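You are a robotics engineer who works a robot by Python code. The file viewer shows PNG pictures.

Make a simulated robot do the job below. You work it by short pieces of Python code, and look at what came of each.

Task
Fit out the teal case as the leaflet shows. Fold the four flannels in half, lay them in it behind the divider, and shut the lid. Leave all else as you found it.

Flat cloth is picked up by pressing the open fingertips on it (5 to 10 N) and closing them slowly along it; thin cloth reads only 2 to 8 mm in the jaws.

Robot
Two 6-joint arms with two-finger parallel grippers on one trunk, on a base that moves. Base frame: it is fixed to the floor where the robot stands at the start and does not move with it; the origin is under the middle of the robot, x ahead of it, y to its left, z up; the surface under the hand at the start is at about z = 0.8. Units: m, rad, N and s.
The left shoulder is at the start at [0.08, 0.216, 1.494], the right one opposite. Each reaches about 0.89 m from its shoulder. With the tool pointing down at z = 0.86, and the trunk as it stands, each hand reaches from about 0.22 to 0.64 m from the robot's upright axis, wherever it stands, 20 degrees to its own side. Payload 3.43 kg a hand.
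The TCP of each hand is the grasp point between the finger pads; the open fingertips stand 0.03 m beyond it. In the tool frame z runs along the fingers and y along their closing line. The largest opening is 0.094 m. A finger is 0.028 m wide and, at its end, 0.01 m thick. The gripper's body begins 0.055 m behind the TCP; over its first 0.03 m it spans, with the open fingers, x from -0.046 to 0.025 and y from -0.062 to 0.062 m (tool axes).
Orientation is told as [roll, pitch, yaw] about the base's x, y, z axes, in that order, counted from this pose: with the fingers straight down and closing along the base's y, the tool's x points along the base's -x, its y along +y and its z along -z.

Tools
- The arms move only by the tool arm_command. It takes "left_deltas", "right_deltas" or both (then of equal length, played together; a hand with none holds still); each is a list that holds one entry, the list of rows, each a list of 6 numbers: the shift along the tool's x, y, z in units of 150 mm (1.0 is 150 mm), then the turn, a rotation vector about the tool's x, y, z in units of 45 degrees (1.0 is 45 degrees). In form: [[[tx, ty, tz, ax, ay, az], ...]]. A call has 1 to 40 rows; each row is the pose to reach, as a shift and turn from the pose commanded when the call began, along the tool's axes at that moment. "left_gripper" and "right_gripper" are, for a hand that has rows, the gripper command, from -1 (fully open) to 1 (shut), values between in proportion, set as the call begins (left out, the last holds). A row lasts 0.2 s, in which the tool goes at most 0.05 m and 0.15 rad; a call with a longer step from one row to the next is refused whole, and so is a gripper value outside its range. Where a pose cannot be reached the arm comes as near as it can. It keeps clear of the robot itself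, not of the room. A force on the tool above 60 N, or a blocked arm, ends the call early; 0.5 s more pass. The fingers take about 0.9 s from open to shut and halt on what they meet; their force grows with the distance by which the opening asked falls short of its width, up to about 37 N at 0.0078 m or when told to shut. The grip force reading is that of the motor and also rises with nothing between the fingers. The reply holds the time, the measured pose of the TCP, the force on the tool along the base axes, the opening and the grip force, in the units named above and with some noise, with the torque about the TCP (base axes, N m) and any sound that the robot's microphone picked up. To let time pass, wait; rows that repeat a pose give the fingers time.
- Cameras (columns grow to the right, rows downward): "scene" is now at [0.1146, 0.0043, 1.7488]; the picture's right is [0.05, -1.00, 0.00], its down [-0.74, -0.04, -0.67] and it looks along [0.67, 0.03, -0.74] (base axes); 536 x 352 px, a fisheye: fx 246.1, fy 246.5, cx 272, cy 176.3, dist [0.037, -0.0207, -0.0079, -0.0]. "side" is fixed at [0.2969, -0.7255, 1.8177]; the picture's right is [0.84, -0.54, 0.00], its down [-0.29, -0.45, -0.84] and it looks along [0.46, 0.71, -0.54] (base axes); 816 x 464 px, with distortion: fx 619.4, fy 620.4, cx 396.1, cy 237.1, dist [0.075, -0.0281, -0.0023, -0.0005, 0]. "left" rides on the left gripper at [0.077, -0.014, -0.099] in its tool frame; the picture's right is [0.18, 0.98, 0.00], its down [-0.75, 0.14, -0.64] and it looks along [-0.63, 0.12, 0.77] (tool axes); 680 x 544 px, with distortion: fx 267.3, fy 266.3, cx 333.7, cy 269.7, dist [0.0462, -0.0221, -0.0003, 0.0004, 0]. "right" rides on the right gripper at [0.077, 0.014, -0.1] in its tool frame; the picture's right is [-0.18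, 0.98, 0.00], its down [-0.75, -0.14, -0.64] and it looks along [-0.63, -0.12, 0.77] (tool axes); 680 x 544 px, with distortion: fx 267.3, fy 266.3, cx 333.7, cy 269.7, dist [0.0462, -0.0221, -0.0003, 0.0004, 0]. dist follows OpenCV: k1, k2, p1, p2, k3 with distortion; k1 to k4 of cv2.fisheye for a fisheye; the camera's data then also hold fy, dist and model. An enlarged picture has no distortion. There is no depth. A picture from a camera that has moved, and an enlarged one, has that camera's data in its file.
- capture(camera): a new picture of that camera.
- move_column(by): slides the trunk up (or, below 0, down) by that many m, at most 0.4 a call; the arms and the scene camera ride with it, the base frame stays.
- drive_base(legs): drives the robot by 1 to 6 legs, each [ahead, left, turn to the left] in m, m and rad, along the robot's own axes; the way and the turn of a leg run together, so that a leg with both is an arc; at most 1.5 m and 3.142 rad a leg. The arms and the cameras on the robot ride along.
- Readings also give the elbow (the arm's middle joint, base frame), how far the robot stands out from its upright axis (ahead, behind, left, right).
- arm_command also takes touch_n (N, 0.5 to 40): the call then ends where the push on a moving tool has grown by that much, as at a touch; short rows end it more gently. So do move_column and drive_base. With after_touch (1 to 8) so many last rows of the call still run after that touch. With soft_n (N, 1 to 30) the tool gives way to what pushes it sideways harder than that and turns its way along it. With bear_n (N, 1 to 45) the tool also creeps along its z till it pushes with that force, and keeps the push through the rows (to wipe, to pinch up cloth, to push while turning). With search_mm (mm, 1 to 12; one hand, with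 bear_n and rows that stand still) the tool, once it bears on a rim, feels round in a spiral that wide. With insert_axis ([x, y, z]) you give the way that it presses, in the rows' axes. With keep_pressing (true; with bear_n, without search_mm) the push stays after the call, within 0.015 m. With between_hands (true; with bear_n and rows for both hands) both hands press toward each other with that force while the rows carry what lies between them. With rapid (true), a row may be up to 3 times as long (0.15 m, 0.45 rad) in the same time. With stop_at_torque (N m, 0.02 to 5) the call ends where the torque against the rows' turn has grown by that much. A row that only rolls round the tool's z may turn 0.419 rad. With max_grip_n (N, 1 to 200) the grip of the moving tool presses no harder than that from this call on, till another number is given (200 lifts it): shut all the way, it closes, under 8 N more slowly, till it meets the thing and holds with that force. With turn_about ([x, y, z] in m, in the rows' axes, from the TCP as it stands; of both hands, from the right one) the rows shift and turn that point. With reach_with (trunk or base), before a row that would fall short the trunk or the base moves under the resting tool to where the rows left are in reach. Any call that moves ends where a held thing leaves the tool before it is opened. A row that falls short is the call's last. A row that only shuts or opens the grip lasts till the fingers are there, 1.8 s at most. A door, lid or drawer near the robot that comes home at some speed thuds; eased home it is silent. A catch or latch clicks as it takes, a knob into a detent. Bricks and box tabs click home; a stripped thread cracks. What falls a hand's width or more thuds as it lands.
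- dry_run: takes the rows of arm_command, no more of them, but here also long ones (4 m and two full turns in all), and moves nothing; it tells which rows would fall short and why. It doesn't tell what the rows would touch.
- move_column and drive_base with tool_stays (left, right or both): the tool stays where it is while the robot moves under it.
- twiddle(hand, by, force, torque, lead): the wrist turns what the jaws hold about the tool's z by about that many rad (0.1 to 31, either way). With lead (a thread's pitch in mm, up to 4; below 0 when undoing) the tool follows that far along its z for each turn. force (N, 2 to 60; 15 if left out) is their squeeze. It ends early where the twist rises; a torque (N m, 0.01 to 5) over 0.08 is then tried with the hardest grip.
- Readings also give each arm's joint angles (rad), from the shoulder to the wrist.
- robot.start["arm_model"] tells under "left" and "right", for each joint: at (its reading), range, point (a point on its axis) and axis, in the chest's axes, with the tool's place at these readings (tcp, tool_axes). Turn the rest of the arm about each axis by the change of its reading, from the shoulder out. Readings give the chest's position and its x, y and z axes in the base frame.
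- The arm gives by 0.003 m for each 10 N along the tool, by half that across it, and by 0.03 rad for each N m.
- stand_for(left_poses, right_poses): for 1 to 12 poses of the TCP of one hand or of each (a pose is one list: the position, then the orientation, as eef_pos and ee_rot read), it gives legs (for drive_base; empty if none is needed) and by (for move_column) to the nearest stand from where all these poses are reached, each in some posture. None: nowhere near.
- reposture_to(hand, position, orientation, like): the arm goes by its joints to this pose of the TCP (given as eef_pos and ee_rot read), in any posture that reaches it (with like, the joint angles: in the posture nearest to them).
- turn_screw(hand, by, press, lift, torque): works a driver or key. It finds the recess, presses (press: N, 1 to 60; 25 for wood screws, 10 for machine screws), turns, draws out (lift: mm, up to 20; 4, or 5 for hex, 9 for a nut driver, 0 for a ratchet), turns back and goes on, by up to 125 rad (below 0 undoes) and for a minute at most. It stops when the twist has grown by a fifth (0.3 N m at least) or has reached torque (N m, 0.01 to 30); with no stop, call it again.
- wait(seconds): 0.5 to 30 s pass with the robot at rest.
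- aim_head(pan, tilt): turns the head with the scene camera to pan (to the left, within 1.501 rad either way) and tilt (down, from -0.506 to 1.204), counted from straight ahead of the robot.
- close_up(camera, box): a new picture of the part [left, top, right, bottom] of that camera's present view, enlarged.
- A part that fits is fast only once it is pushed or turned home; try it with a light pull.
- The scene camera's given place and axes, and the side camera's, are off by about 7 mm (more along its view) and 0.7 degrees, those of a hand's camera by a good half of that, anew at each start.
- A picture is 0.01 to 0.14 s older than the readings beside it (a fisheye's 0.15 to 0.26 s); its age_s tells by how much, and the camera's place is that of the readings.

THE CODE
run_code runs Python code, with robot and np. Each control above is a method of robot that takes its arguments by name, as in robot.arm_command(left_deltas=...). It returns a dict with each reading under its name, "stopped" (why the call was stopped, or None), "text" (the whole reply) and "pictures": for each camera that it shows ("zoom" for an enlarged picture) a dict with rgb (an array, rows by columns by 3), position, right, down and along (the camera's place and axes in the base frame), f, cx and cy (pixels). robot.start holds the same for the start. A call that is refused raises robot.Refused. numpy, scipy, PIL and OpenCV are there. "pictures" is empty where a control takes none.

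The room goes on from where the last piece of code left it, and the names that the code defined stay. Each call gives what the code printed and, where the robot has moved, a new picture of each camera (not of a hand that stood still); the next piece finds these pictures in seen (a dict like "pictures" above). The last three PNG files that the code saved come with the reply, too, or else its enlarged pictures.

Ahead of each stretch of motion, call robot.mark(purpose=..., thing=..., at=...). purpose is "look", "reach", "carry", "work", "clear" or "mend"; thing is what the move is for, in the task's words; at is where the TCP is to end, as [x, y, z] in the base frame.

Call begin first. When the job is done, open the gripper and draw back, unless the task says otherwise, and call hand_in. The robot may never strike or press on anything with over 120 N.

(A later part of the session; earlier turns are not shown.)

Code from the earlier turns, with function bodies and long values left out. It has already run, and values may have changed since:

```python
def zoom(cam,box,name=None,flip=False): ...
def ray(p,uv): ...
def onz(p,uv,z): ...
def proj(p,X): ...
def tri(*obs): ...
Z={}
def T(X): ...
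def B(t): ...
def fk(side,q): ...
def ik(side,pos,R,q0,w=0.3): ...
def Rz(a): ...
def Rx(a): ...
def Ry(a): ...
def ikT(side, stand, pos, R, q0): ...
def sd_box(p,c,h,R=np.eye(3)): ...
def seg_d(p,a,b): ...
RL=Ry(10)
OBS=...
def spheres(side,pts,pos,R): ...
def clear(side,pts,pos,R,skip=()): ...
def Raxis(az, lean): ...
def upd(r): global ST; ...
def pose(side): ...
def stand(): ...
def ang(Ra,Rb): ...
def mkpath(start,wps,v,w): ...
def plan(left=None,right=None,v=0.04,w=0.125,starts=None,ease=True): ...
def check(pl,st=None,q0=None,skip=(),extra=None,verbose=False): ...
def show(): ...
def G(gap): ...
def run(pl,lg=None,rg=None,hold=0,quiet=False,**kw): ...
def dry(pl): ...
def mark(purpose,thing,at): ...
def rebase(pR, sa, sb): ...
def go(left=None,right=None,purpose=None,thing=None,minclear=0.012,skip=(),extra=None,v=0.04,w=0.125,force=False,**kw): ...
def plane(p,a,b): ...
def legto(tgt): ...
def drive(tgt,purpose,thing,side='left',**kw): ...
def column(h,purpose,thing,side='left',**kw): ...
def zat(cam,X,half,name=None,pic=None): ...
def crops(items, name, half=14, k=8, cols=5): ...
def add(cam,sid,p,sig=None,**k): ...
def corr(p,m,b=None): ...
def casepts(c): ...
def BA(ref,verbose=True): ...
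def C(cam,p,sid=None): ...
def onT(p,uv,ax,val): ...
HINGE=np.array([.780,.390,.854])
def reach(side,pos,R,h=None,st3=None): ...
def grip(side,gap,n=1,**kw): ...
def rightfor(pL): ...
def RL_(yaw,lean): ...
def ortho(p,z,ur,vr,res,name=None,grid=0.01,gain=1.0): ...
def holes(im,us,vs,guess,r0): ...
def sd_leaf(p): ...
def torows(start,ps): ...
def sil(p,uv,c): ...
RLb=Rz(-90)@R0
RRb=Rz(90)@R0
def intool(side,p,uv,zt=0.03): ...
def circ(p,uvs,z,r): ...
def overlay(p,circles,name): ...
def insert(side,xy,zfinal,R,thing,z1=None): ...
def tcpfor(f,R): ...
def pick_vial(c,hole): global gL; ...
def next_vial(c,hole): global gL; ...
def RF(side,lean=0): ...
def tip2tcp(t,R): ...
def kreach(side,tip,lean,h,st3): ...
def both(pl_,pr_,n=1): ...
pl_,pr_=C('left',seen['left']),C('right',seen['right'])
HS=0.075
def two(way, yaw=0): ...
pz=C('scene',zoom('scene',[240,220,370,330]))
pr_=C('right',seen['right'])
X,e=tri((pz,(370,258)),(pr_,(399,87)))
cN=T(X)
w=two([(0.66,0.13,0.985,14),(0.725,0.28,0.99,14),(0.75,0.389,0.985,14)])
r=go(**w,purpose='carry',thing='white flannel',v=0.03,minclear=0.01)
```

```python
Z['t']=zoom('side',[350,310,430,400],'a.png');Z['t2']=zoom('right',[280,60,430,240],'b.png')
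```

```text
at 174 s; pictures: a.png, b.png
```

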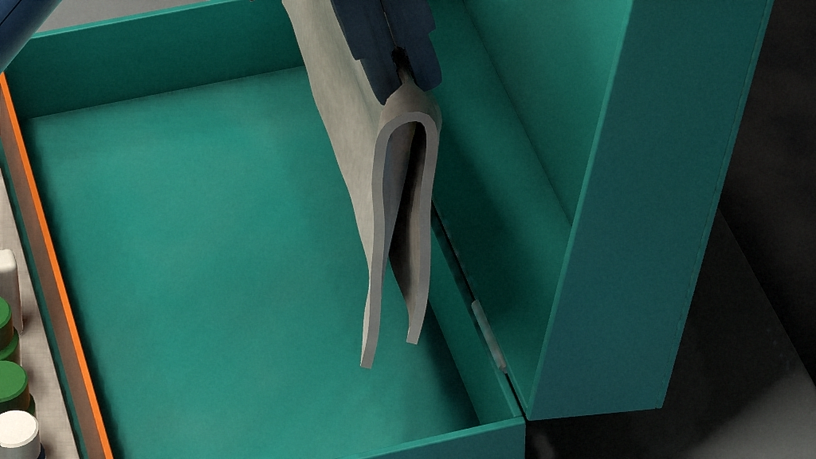

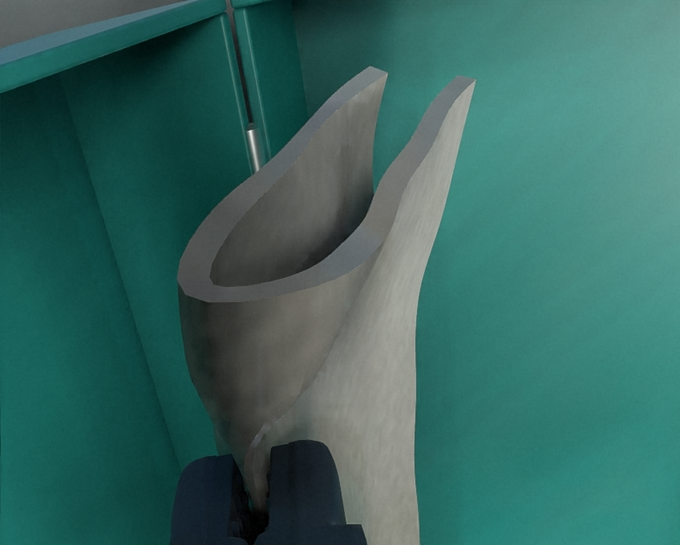

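```python
a,b=C('side',Z['t']),C('right',Z['t2'])
for n,(x,y) in dict(near=((366,367),(467,78)),far=((412,343),(379,69)),fold=((408,115),(195,293))).items():
    X,e=tri((a,x),(b,y));print(n,T(X),e)
LW=[(np.array([.0575,0,.117]),np.array([.002,.148,.117])),(np.array([.0295,.1465,.117]),np.array([.0295,.0015,.117])),(np.array([.0295,-.1465,.117]),np.array([.0295,.0015,.117])),(np.array([.0295,0,.0015]),np.array([.0295,.148,.0015])),(np.array([.0295,0,.2325]),np.array([.0295,.148,.0015]))]
OBS['lid']=lambda p:np.min([sd_box(p,HINGE+RL@c,h,RL) for c,h in LW],axis=0)
```

```text
near [0.7201 0.2664 0.8781] [0.0002, 0.0002]
far [0.7375 0.2596 0.8932] [0.0001, 0.0001]
fold [0.74   0.2644 1.0107] [0.003, 0.003]
at 174 s; pictures: none, as the robot has not moved
```

```python
LAY=[(0.798,0.389,0.977,22),(0.80,0.389,0.957,22),(0.76,0.389,0.935,20),(0.70,0.389,0.89,17),(0.668,0.389,0.852,15),(0.66,0.389,0.826,14)]
w=two(LAY)
r=go(**w,purpose='carry',thing='white flannel',v=0.018,minclear=0.008)
if r: zoom('side',[280,300,430,430],'a.png')
```

```text
left 16 rows, clear (0.002, 'lid', 'body', 1) q [ 0.24  0.05  0.    1.67  0.06 -1.48 -1.81] err 0.0
right 16 rows, clear (0.002, 'lid', 'body', 1) q [-0.8   0.49  0.    1.05 -0.18 -1.37 -0.75] err 0.0
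NOT RUN
at 174 s; pictures: scene, side
```

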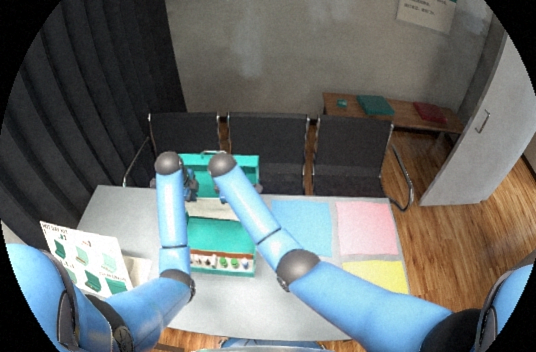

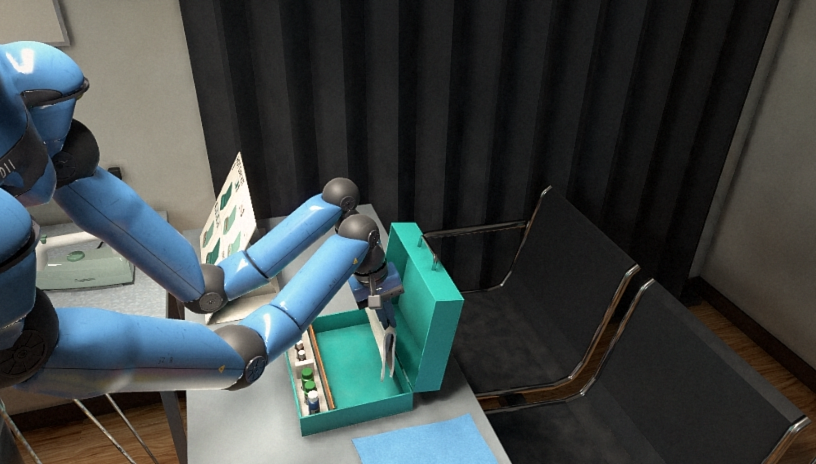

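```python
LAY=[(0.788,0.389,0.974,30),(0.797,0.389,0.955,33),(0.76,0.389,0.933,28),(0.70,0.389,0.89,20),(0.668,0.389,0.852,15),(0.66,0.389,0.826,14)]
w=two(LAY)
r=go(**w,purpose='carry',thing='white flannel',v=0.018,w=0.07,minclear=0.008)
if r: zoom('side',[280,300,430,430],'a.png')
```

```text
left 17 rows, clear (0.021, 'lid', 'body', 4) q [ 0.24  0.05  0.    1.67  0.06 -1.48 -1.81] err 0.0
right 17 rows, clear (0.015, 'bottles', 'body', 16) q [-0.8   0.49  0.    1.05 -0.18 -1.37 -0.75] err 0.0
["left joints allow a turn about the tool's z of: [1.047, -4.712]", "right joints allow a turn about the tool's z of: [3.665, -2.269]"]
left: [0.6521 0.4631 0.8548] F[-0.6 -0.5  1.1] gap 0.0045 grip 22.8
right: [0.6534 0.3136 0.8545] F[0.2 1.5 0.3] gap 0.0048 grip 22.3 | stand [0.161 0.16  0.05  1.405] stopped None
at 178 s; pictures: scene, right, left, side, a.png
```

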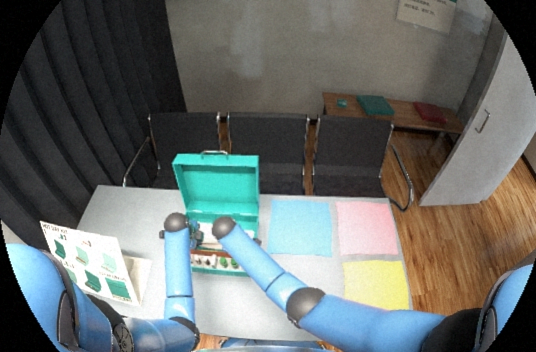

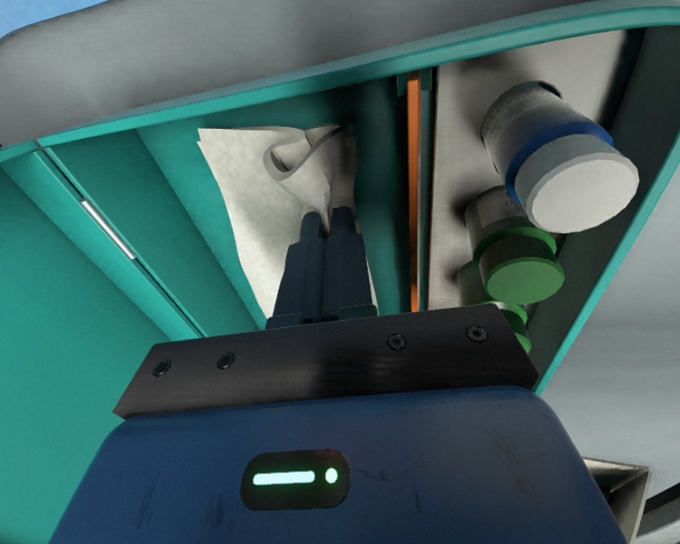

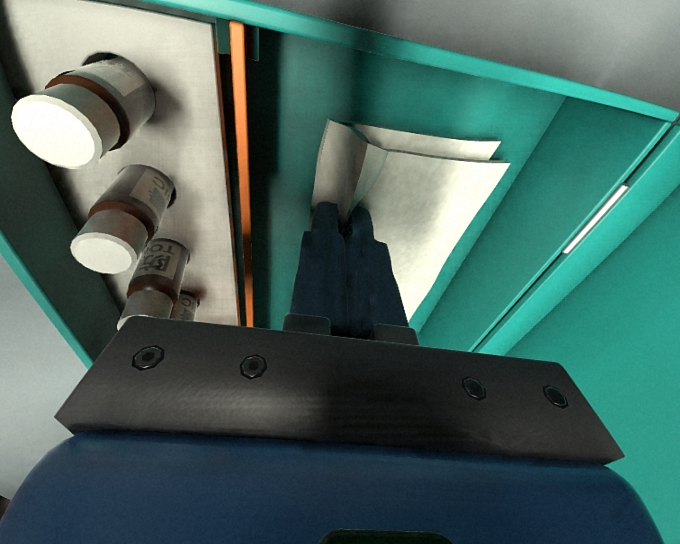

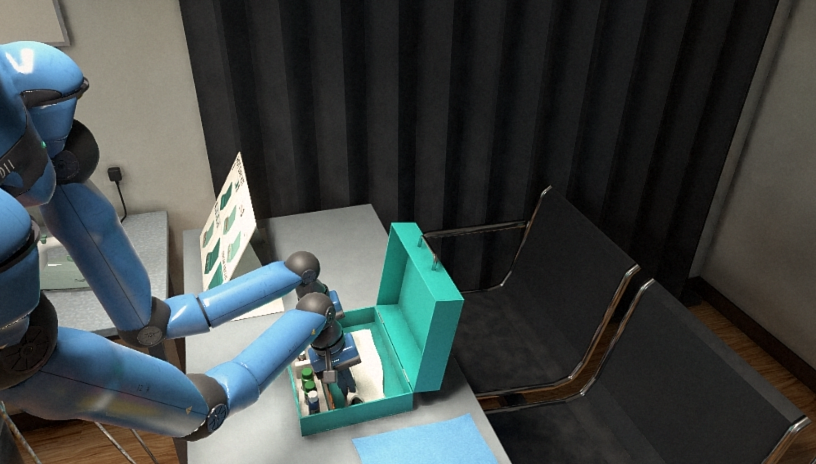

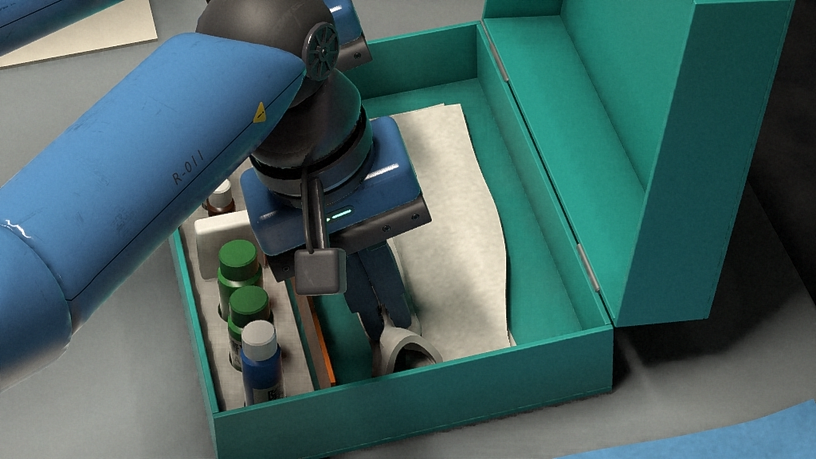

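```python
pl_,pr_=C('left',seen['left']),C('right',seen['right'])
print(onT(pl_,(510,163),2,.815),onT(pl_,(501,141),2,.81),onT(pl_,(328,120),2,.815),onT(pr_,(198,129),2,.81),onT(pr_,(197,142),2,.815),onT(pr_,(354,125),2,.815))
r=go(**two([(0.644,0.389,0.842,18)]),purpose='carry',thing='white flannel',v=0.008,minclear=0.008)
if r: zoom('side',[280,300,430,430],'a.png')
```

```text
[0.7544 0.5003 0.815 ] [0.7456 0.5095 0.81  ] [0.6475 0.509  0.815 ] [0.7304 0.2562 0.81  ] [0.7308 0.2613 0.815 ] [0.6423 0.2645 0.815 ]
left 5 rows, clear (0.025, 'bottles', 'body', 0) q [ 0.26 -0.04  0.    1.8   0.08 -1.46 -1.83] err 0.0
right 5 rows, clear (0.015, 'bottles', 'body', 0) q [-0.84  0.41  0.    1.21 -0.24 -1.41 -0.72] err 0.0
["left joints allow a turn about the tool's z of: [1.047, -4.712]", "right joints allow a turn about the tool's z of: [3.665, -2.269]"]
left: [0.6357 0.4639 0.8709] F[1.3 0.3 0.5] gap 0.0045 grip 22.8
right: [0.6351 0.314  0.871 ] F[0.6 1.4 0.3] gap 0.0048 grip 22.9 | stand [0.161 0.16  0.044 1.405] stopped None
at 179 s; pictures: scene, right, left, side, a.png
```

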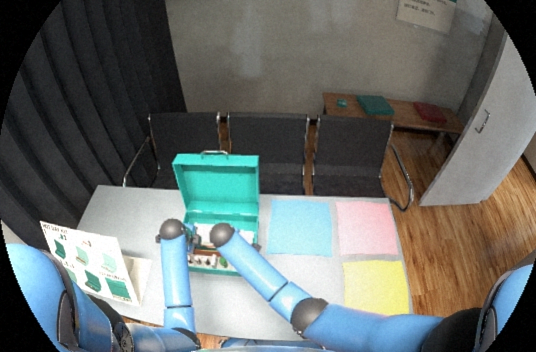

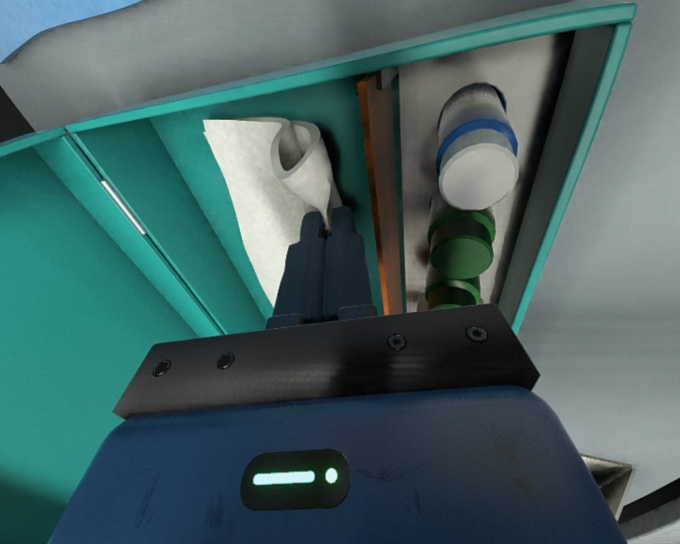

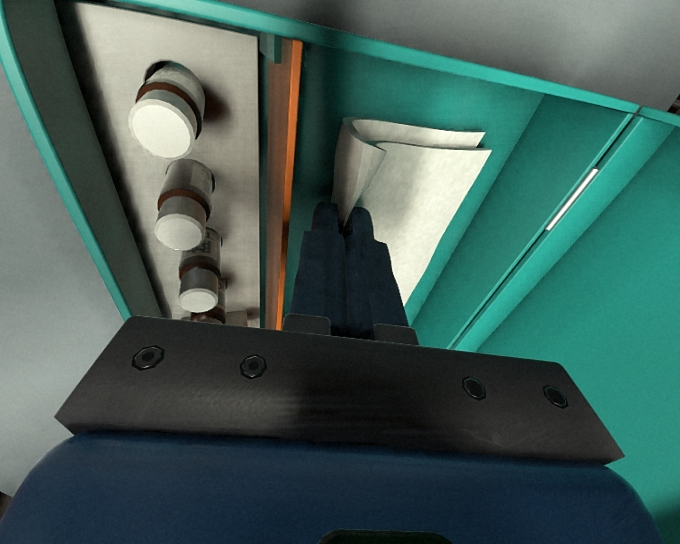

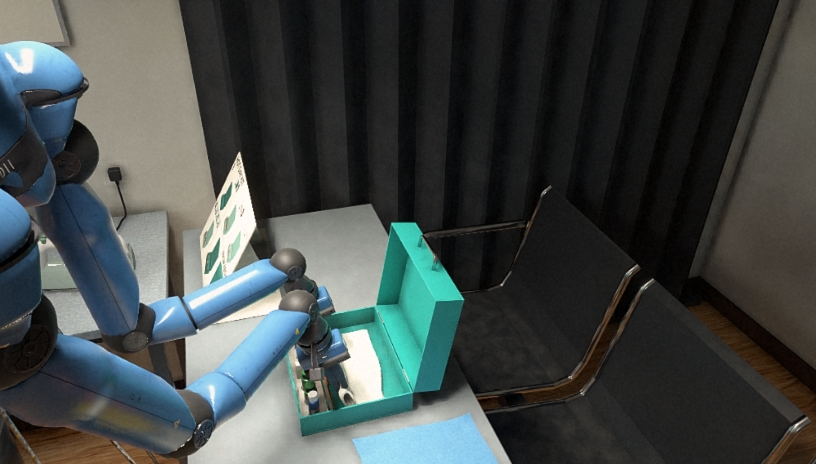

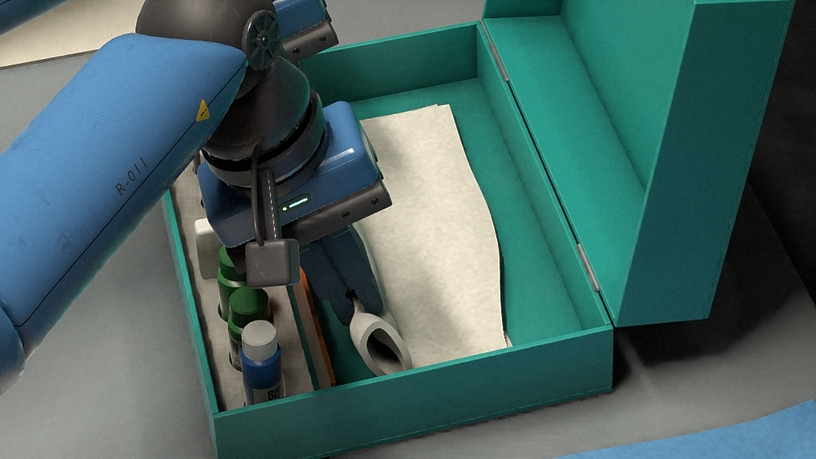

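```python
mark('clear','white flannel',pose('left')[0])
run(both(pose('left'),pose('right'),2),lg=0.015,rg=0.015)
r=go(**two([(0.640,0.389,0.872,16),(0.64,0.385,0.915,12)]),purpose='clear',thing='white flannel',v=0.02,minclear=0.008)
if r: zoom('side',[280,300,430,430],'a.png')
```

```text
["left joints allow a turn about the tool's z of: [1.047, -4.712]", "right joints allow a turn about the tool's z of: [3.665, -2.269]"]
left: [0.6351 0.464  0.8704] F[1.1 0.8 0.7] gap 0.0147 grip 0.0
right: [0.6345 0.3142 0.8704] F[0.6 0.5 0.5] gap 0.0147 grip 0.0 | stand [0.161 0.16  0.05  1.405] stopped None
left 5 rows, clear (0.046, 'bottles', 'body', 0) q [ 0.24  0.05  0.    1.95  0.05 -1.8  -1.79] err 0.0
right 5 rows, clear (0.037, 'bottles', 'body', 0) q [-0.81  0.45  0.    1.39 -0.15 -1.7  -0.79] err 0.0
["left joints allow a turn about the tool's z of: [1.222, -4.712]", "right joints allow a turn about the tool's z of: [3.665, -2.094]"]
left: [0.6336 0.4605 0.9446] F[-0.2  0.4  0.9] gap 0.0147 grip 0.1
right: [0.6336 0.3099 0.9452] F[ 1.4  0.7 -1.1] gap 0.0147 grip 0.0 | stand [0.161 0.16  0.05  1.405] stopped None
at 181 s; pictures: scene, right, left, side, a.png
```

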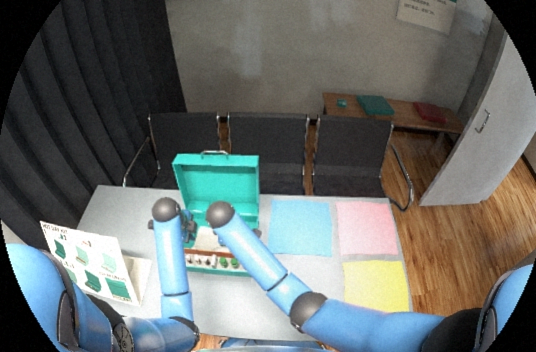

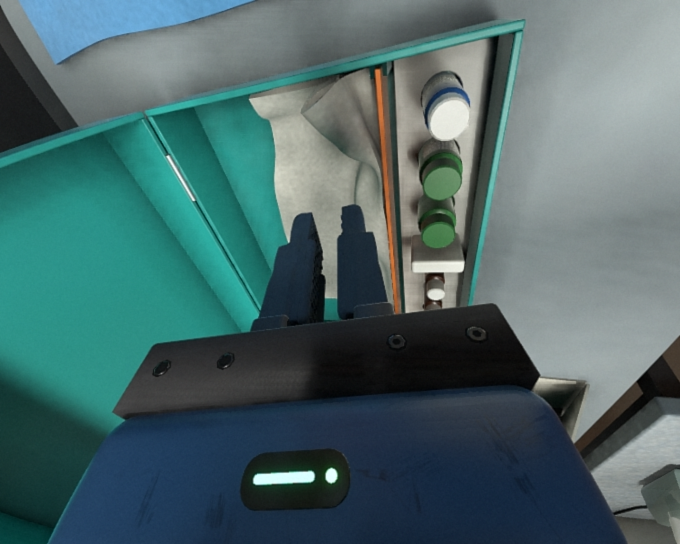

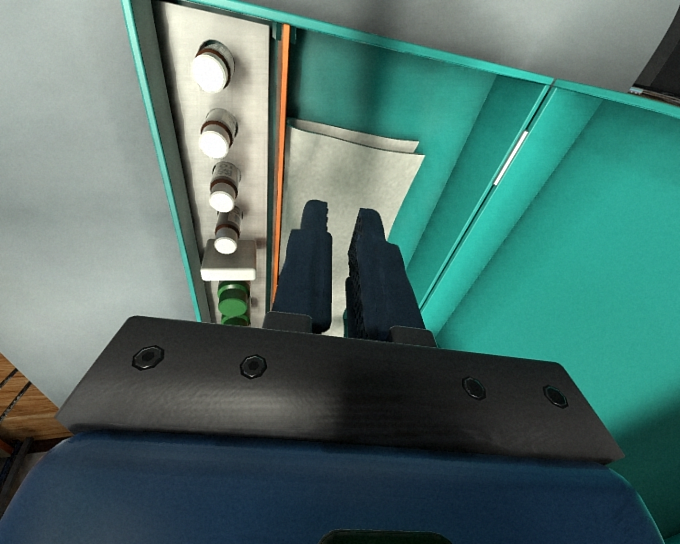

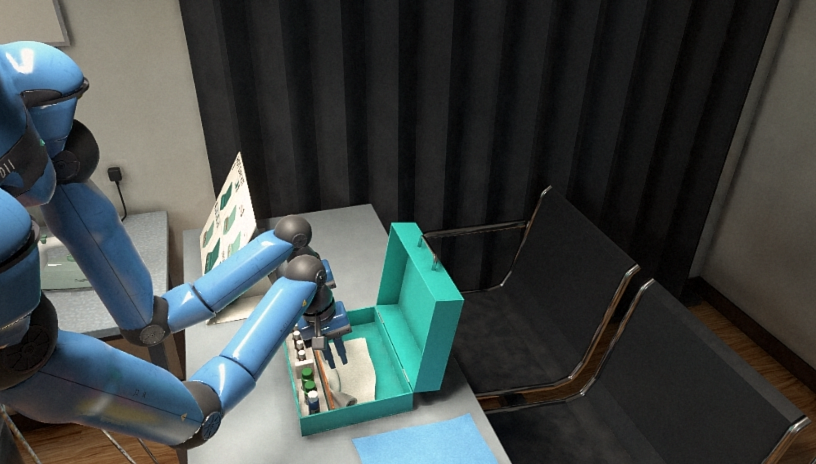

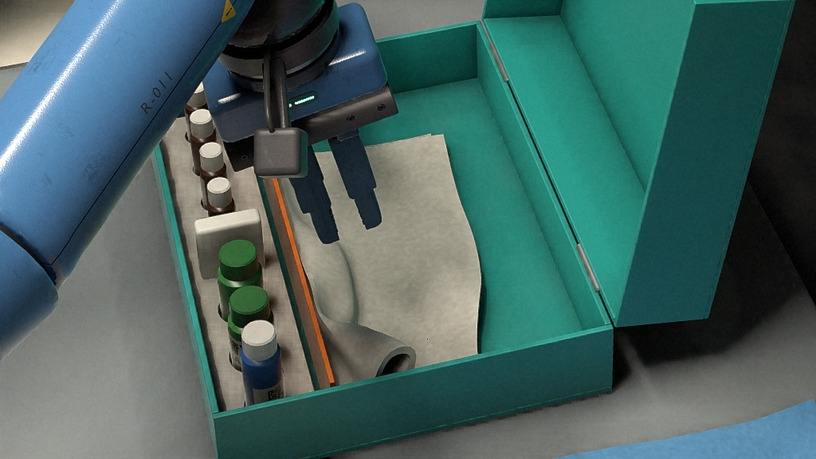

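```python
Z['t']=zoom('side',[320,360,390,420],'a.png');Z['t2']=zoom('right',[230,50,420,220],'b.png')
pl_,pr_=C('left',seen['left']),C('right',seen['right'])
print('left end',onT(pl_,(425,155),2,.815),onT(pl_,(419,141),2,.81),onT(pl_,(288,120),2,.82),'right',onT(pr_,(250,98),2,.815),onT(pr_,(275,150),2,.815))
ortho(pl_,0.815,(0.58,0.80),(0.36,0.56),0.0004,'c.png',grid=0.02);
```

```text
left end [0.7361 0.4732 0.815 ] [0.7288 0.482  0.81  ] [0.6194 0.4853 0.82  ] right [0.7169 0.2506 0.815 ] [0.7102 0.2901 0.815 ]
at 181 s; pictures: a.png, b.png, c.png
```

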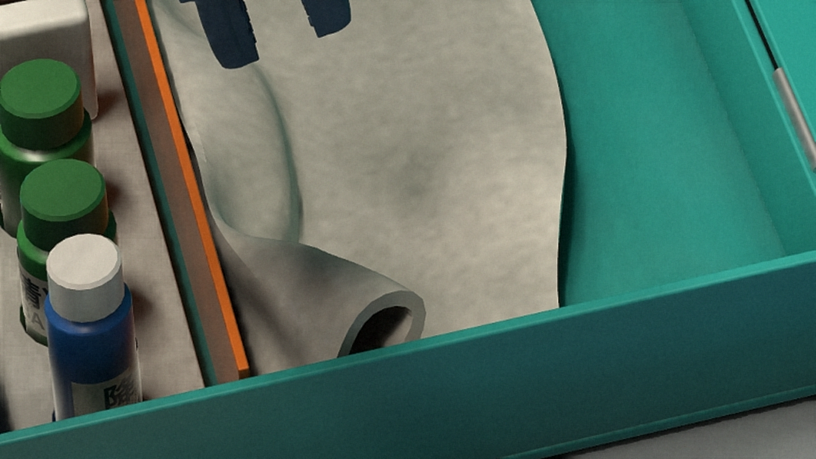

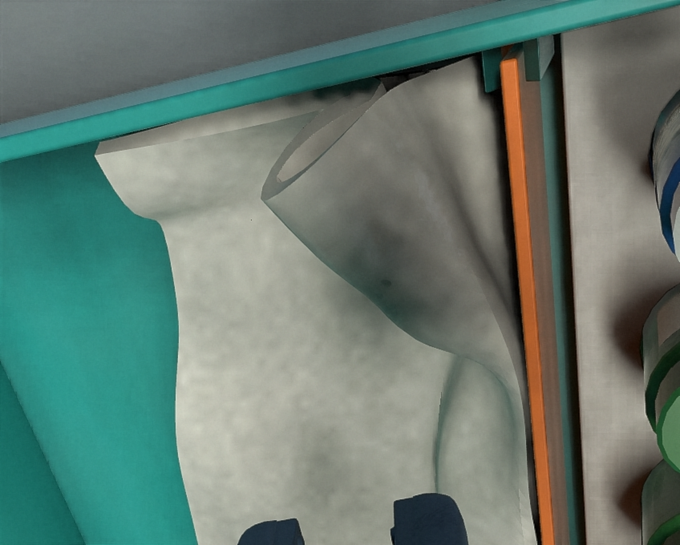

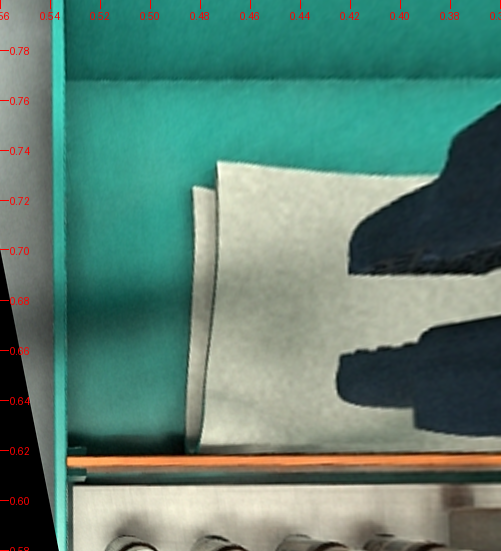

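```python
upd(robot.wait(seconds=1.5))
Z['t']=zoom('side',[320,360,390,420],'a.png');Z['t2']=zoom('right',[230,50,420,220],'b.png');Z['t3']=zoom('left',[260,90,450,242],'c.png')
```

```text
at 183 s; pictures: scene, side, a.png, b.png, c.png
```

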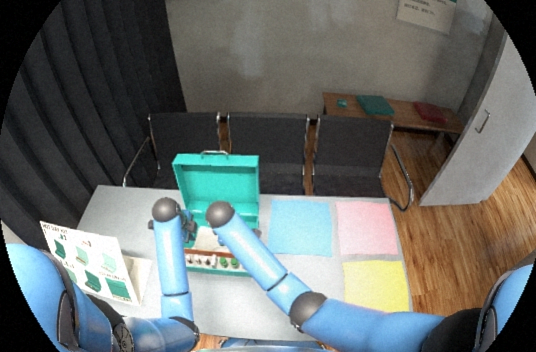

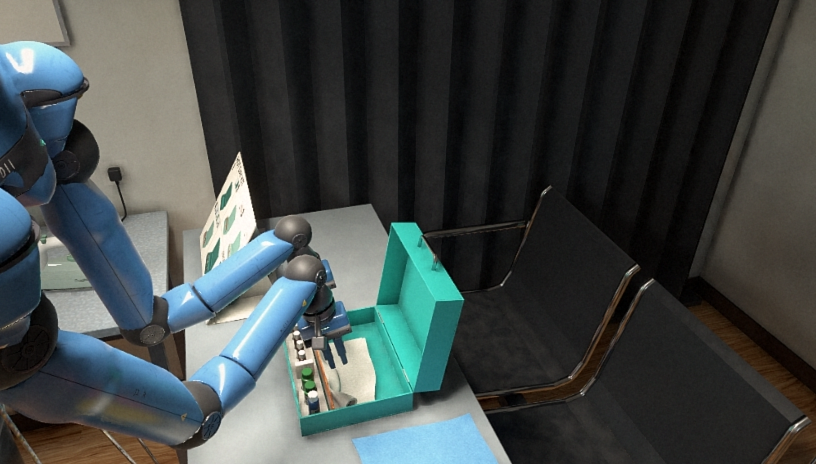

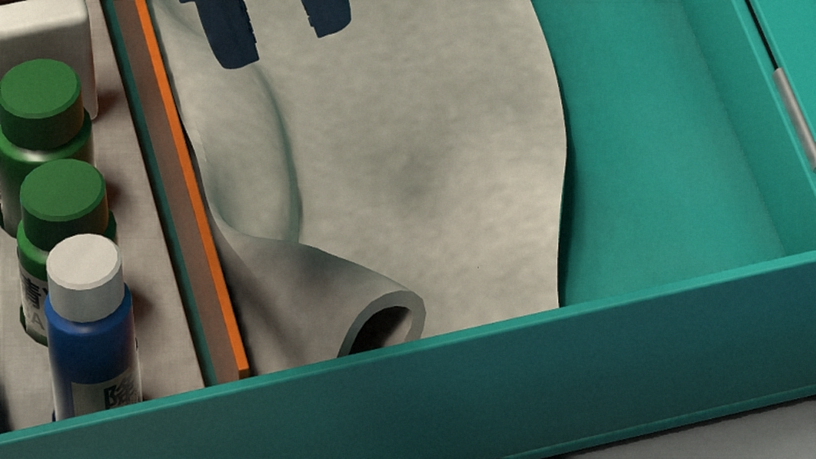

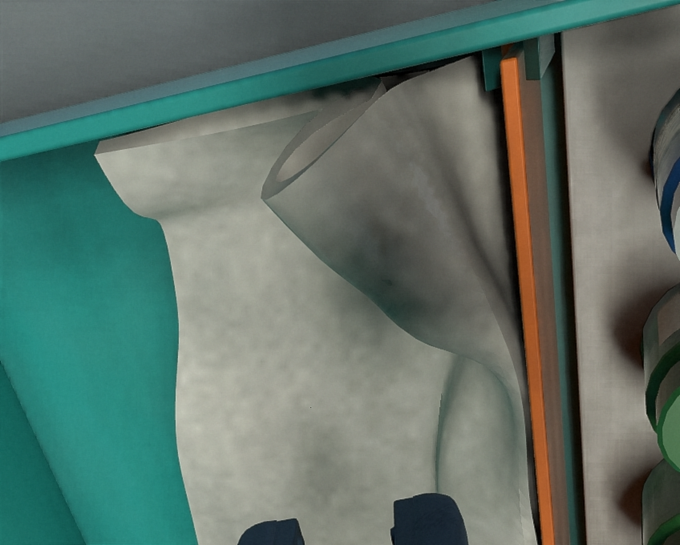

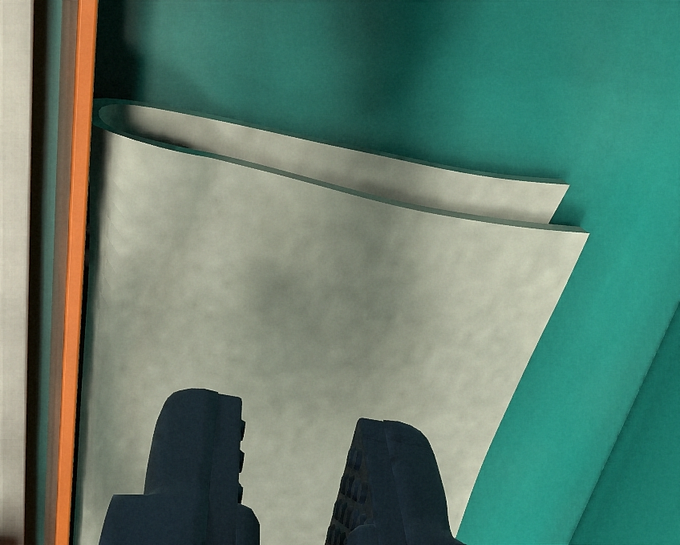

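```python
r=go(left=[((0.672,0.452,0.90),RLb),((0.678,0.45,0.846),RLb)],right=[((0.675,0.312,0.90),RRb),((0.681,0.312,0.846),RRb)],purpose='mend',thing='white flannel',v=0.022)
if r:
    run(both(pose('left'),pose('right'),7),bear_n=4,keep_pressing=True)
    zoom('side',[300,330,410,425],'a.png')
```

```text
left 7 rows, clear (0.036, 'bottles', 'body', 6) q [ 0.17  0.25  0.    1.4   0.   -1.65 -1.74] err 0.0
right 7 rows, clear (0.035, 'bottles', 'body', 6) q [-0.7   0.76  0.    0.56  0.   -1.31 -0.87] err 0.0
["left joints allow a turn about the tool's z of: [1.222, -4.712]", "right joints allow a turn about the tool's z of: [3.84, -2.094]"]
left: [0.6784 0.4502 0.8464] F[-0.6  0.4  1.8] gap 0.0147 grip 0.0
right: [0.6811 0.3116 0.8462] F[-0.   0.4 -0.4] gap 0.0147 grip 0.1 | stand [0.161 0.16  0.05  1.405] stopped None
["left joints allow a turn about the tool's z of: [1.222, -4.712]", "right joints allow a turn about the tool's z of: [3.84, -2.094]"]
left: [0.6781 0.4501 0.8447] F[0.2 0.7 3.4] gap 0.0147 grip 0.1
right: [0.6812 0.3119 0.8436] F[-0.8  0.3  4.1] gap 0.0147 grip 0.1 | stand [0.16  0.16  0.05  1.405] stopped None
at 186 s; pictures: scene, right, left, side, a.png
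```

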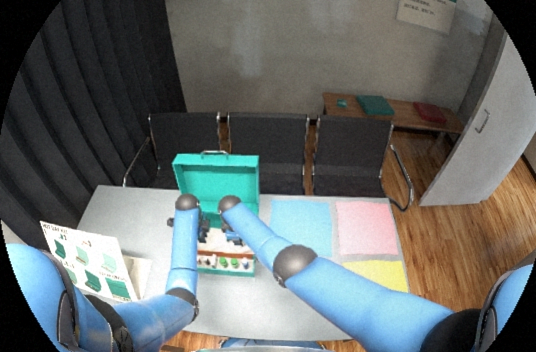

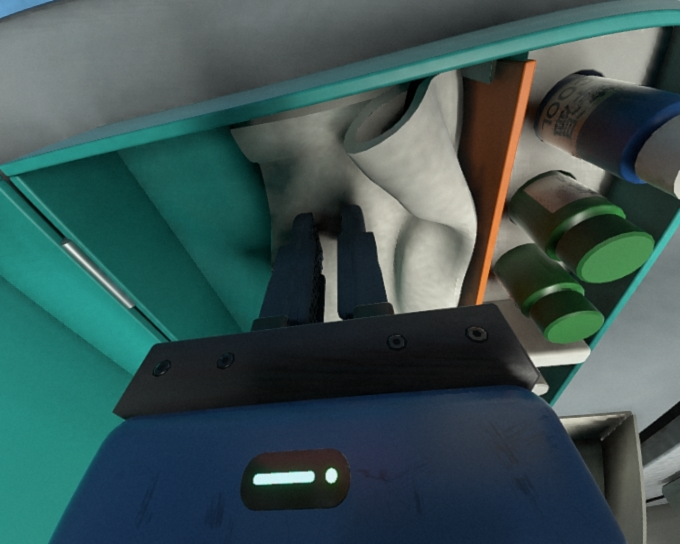

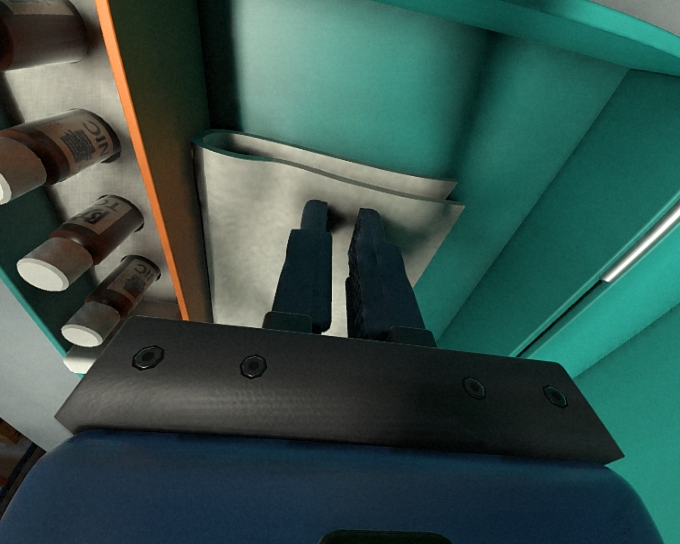

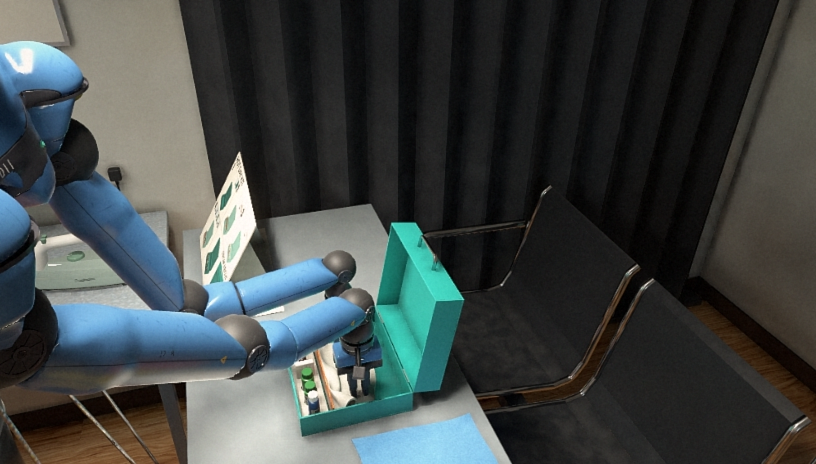

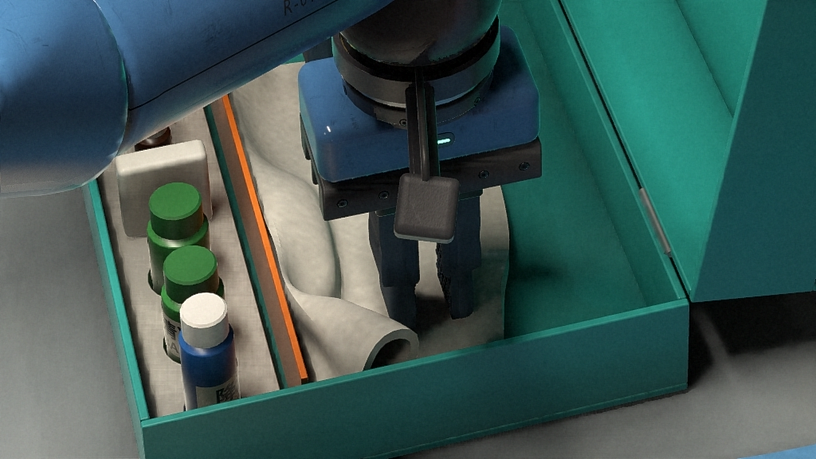

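```python
Rl=Raxis(40,20)@RRb
def lowest(R,gap): return min((R@np.array([x,y,0]))[2] for x in (-.012,.012) for y in (-gap/2-.008,gap/2+.008))
tipR=np.array([0.722,0.340,0.8136-lowest(Rl,0.015)]);print(tipR)
r=go(left=[((0.700,0.478,0.8447),RLb)],right=[(tip2tcp(tipR,Rl),Rl)],purpose='mend',thing='white flannel',v=0.006,w=0.04,bear_n=4)
if r: zoom('side',[300,330,410,425],'a.png')
```

```text
[0.722  0.34   0.8203]
left 10 rows, clear (0.036, 'bottles', 'body', 0) q [ 0.22  0.33  0.    1.28  0.   -1.61 -1.79] err 0.0
right 10 rows, clear (0.024, 'case', 'body', 9) q [-0.69  0.6   0.    0.81  0.   -1.06 -0.89] err 0.0
["left joints allow a turn about the tool's z of: [1.222, -4.712]", "right joints allow a turn about the tool's z of: [3.84, -2.094]"]
left: [0.6994 0.4777 0.8443] F[-1.7 -0.3  3.1] gap 0.0147 grip 0.1
right: [0.7132 0.3334 0.8473] F[-2.1 -0.3  2.5] gap 0.0147 grip 0.0 | stand [0.16  0.159 0.044 1.405] stopped None
at 189 s; pictures: scene, right, left, side, a.png
```

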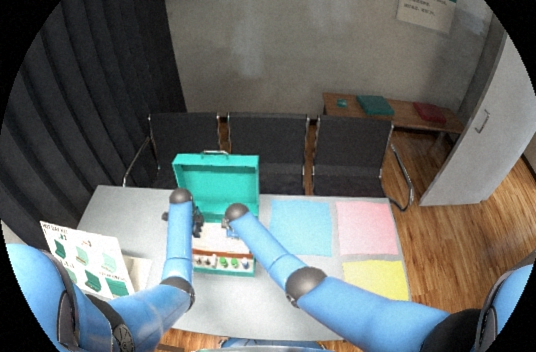

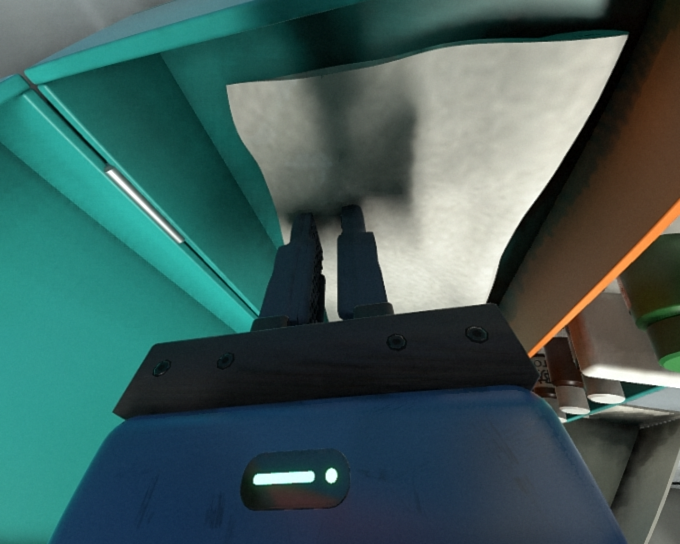

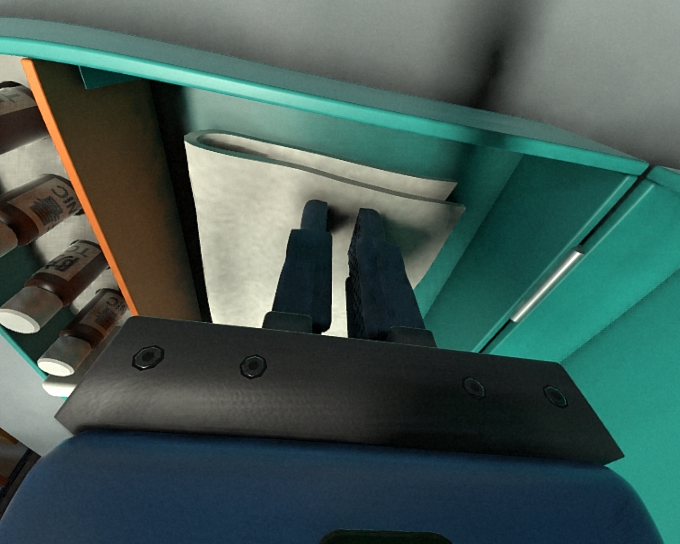

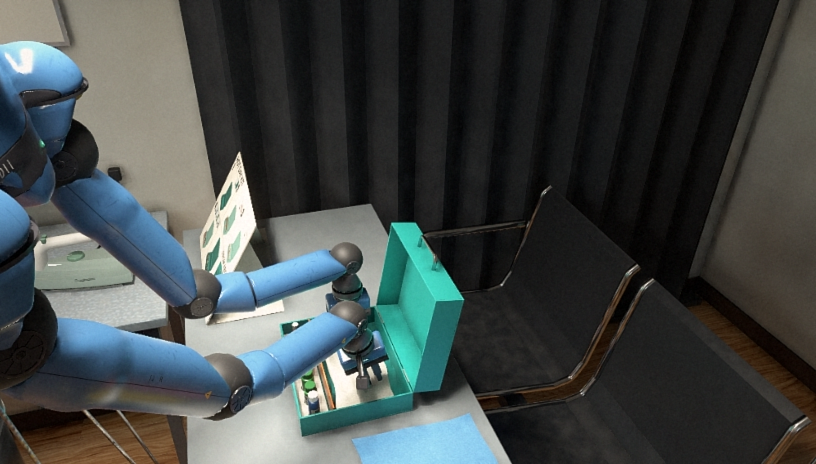

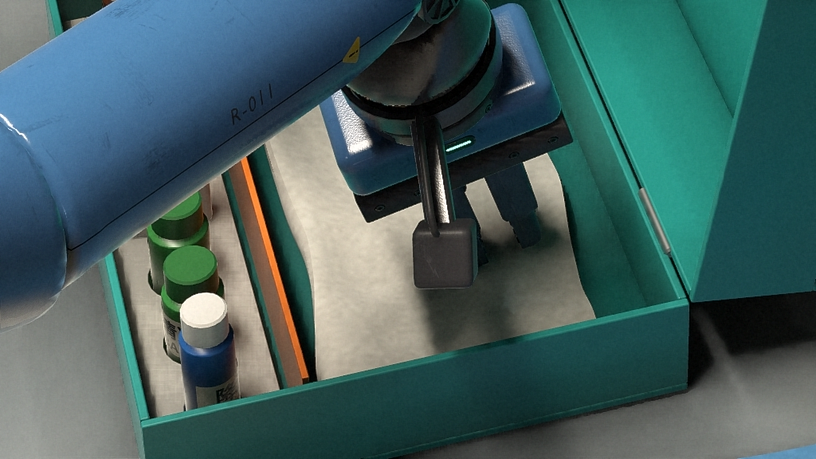

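```python
HS=0.095
pL,pR=pose('left'),pose('right')
FB=(0.768,0.076)
r=go(left=[(pL[0]+[-.003,0,.04],RLb),((0.70,0.42,0.93),RLb),((0.735,0.24,0.925),RLb),((0.768,FB[1]+HS,0.875),RLb)],
     right=[(pR[0]+[-.005,-.003,.04],pR[1]),((0.705,0.26,0.93),Raxis(40,12)@RRb),((0.745,0.06,0.925),Raxis(40,3)@RRb),((0.768,FB[1]-HS,0.875),RRb)],purpose='reach',thing='blue flannel',v=0.035,minclear=0.008)
if r:
    run(both(pose('left'),pose('right'),1),lg=0.05,rg=0.05)
    zoom('side',[280,300,430,430],'a.png')
```

```text
left 14 rows, clear (-0.001, 'lid', 'body', 10) q [-0.37  0.67  0.    0.82  0.   -1.49 -1.2 ] err 0.0
right 14 rows, clear (0.039, 'lid', 'body', 5) q [-0.07  0.52  0.    1.08 -0.   -1.6  -1.5 ] err 0.0
NOT RUN
at 189 s; pictures: scene, side
```

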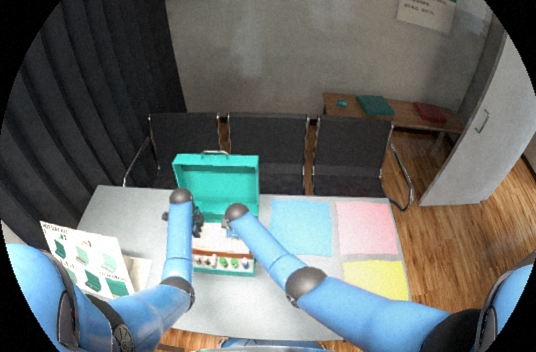

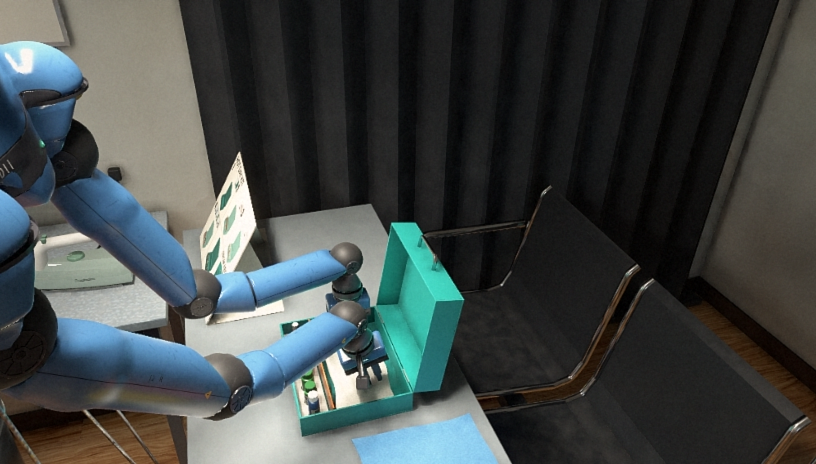

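```python
r=go(left=[(pL[0]+[-.003,0,.04],RLb)],right=[(pR[0]+[-.005,-.003,.04],pR[1])],purpose='clear',thing='white flannel',v=0.025,quiet=True)
r=go(left=[((0.70,0.41,0.93),RLb),((0.705,0.24,0.925),RLb),((0.735,0.178,0.905),RLb),((0.768,FB[1]+HS,0.87),RLb)],
     right=[((0.705,0.24,0.93),Raxis(40,12)@RRb),((0.72,0.06,0.925),Raxis(40,3)@RRb),((0.74,-0.008,0.905),RRb),((0.768,FB[1]-HS,0.87),RRb)],purpose='reach',thing='blue flannel',v=0.035,minclear=0.008,lg=0.05,rg=0.05)
if r: zoom('side',[280,300,430,430],'a.png')
```

```text
left 3 rows, clear (0.043, 'lid', 'body', 0) q [ 0.22  0.32  0.    1.42  0.   -1.74 -1.79] err 0.0
right 3 rows, clear (0.035, 'case', 'body', 0) q [-0.69  0.55  0.    1.03  0.01 -1.23 -0.89] err 0.0
["left joints allow a turn about the tool's z of: [1.222, -4.712]", "right joints allow a turn about the tool's z of: [3.84, -2.094]"]
left 13 rows, clear (0.02, 'lid', 'cam', 12) q [-0.37  0.67  0.    0.8   0.   -1.47 -1.2 ] err 0.0
right 13 rows, clear (0.046, 'lid', 'body', 1) q [-0.07  0.51  0.    1.07 -0.   -1.58 -1.5 ] err 0.0
["left joints allow a turn about the tool's z of: [1.745, -4.189]", "right joints allow a turn about the tool's z of: [4.363, -1.396]"]
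left: [0.769  0.17   0.8686] F[-0.9  0.2  1.9] gap 0.0496 grip 0.0
right: [ 0.7672 -0.0198  0.8701] F[ 0.2  0.1 -0.7] gap 0.0496 grip 0.1 | stand [0.161 0.16  0.044 1.405] stopped None
at 194 s; pictures: scene, right, left, side, a.png
```

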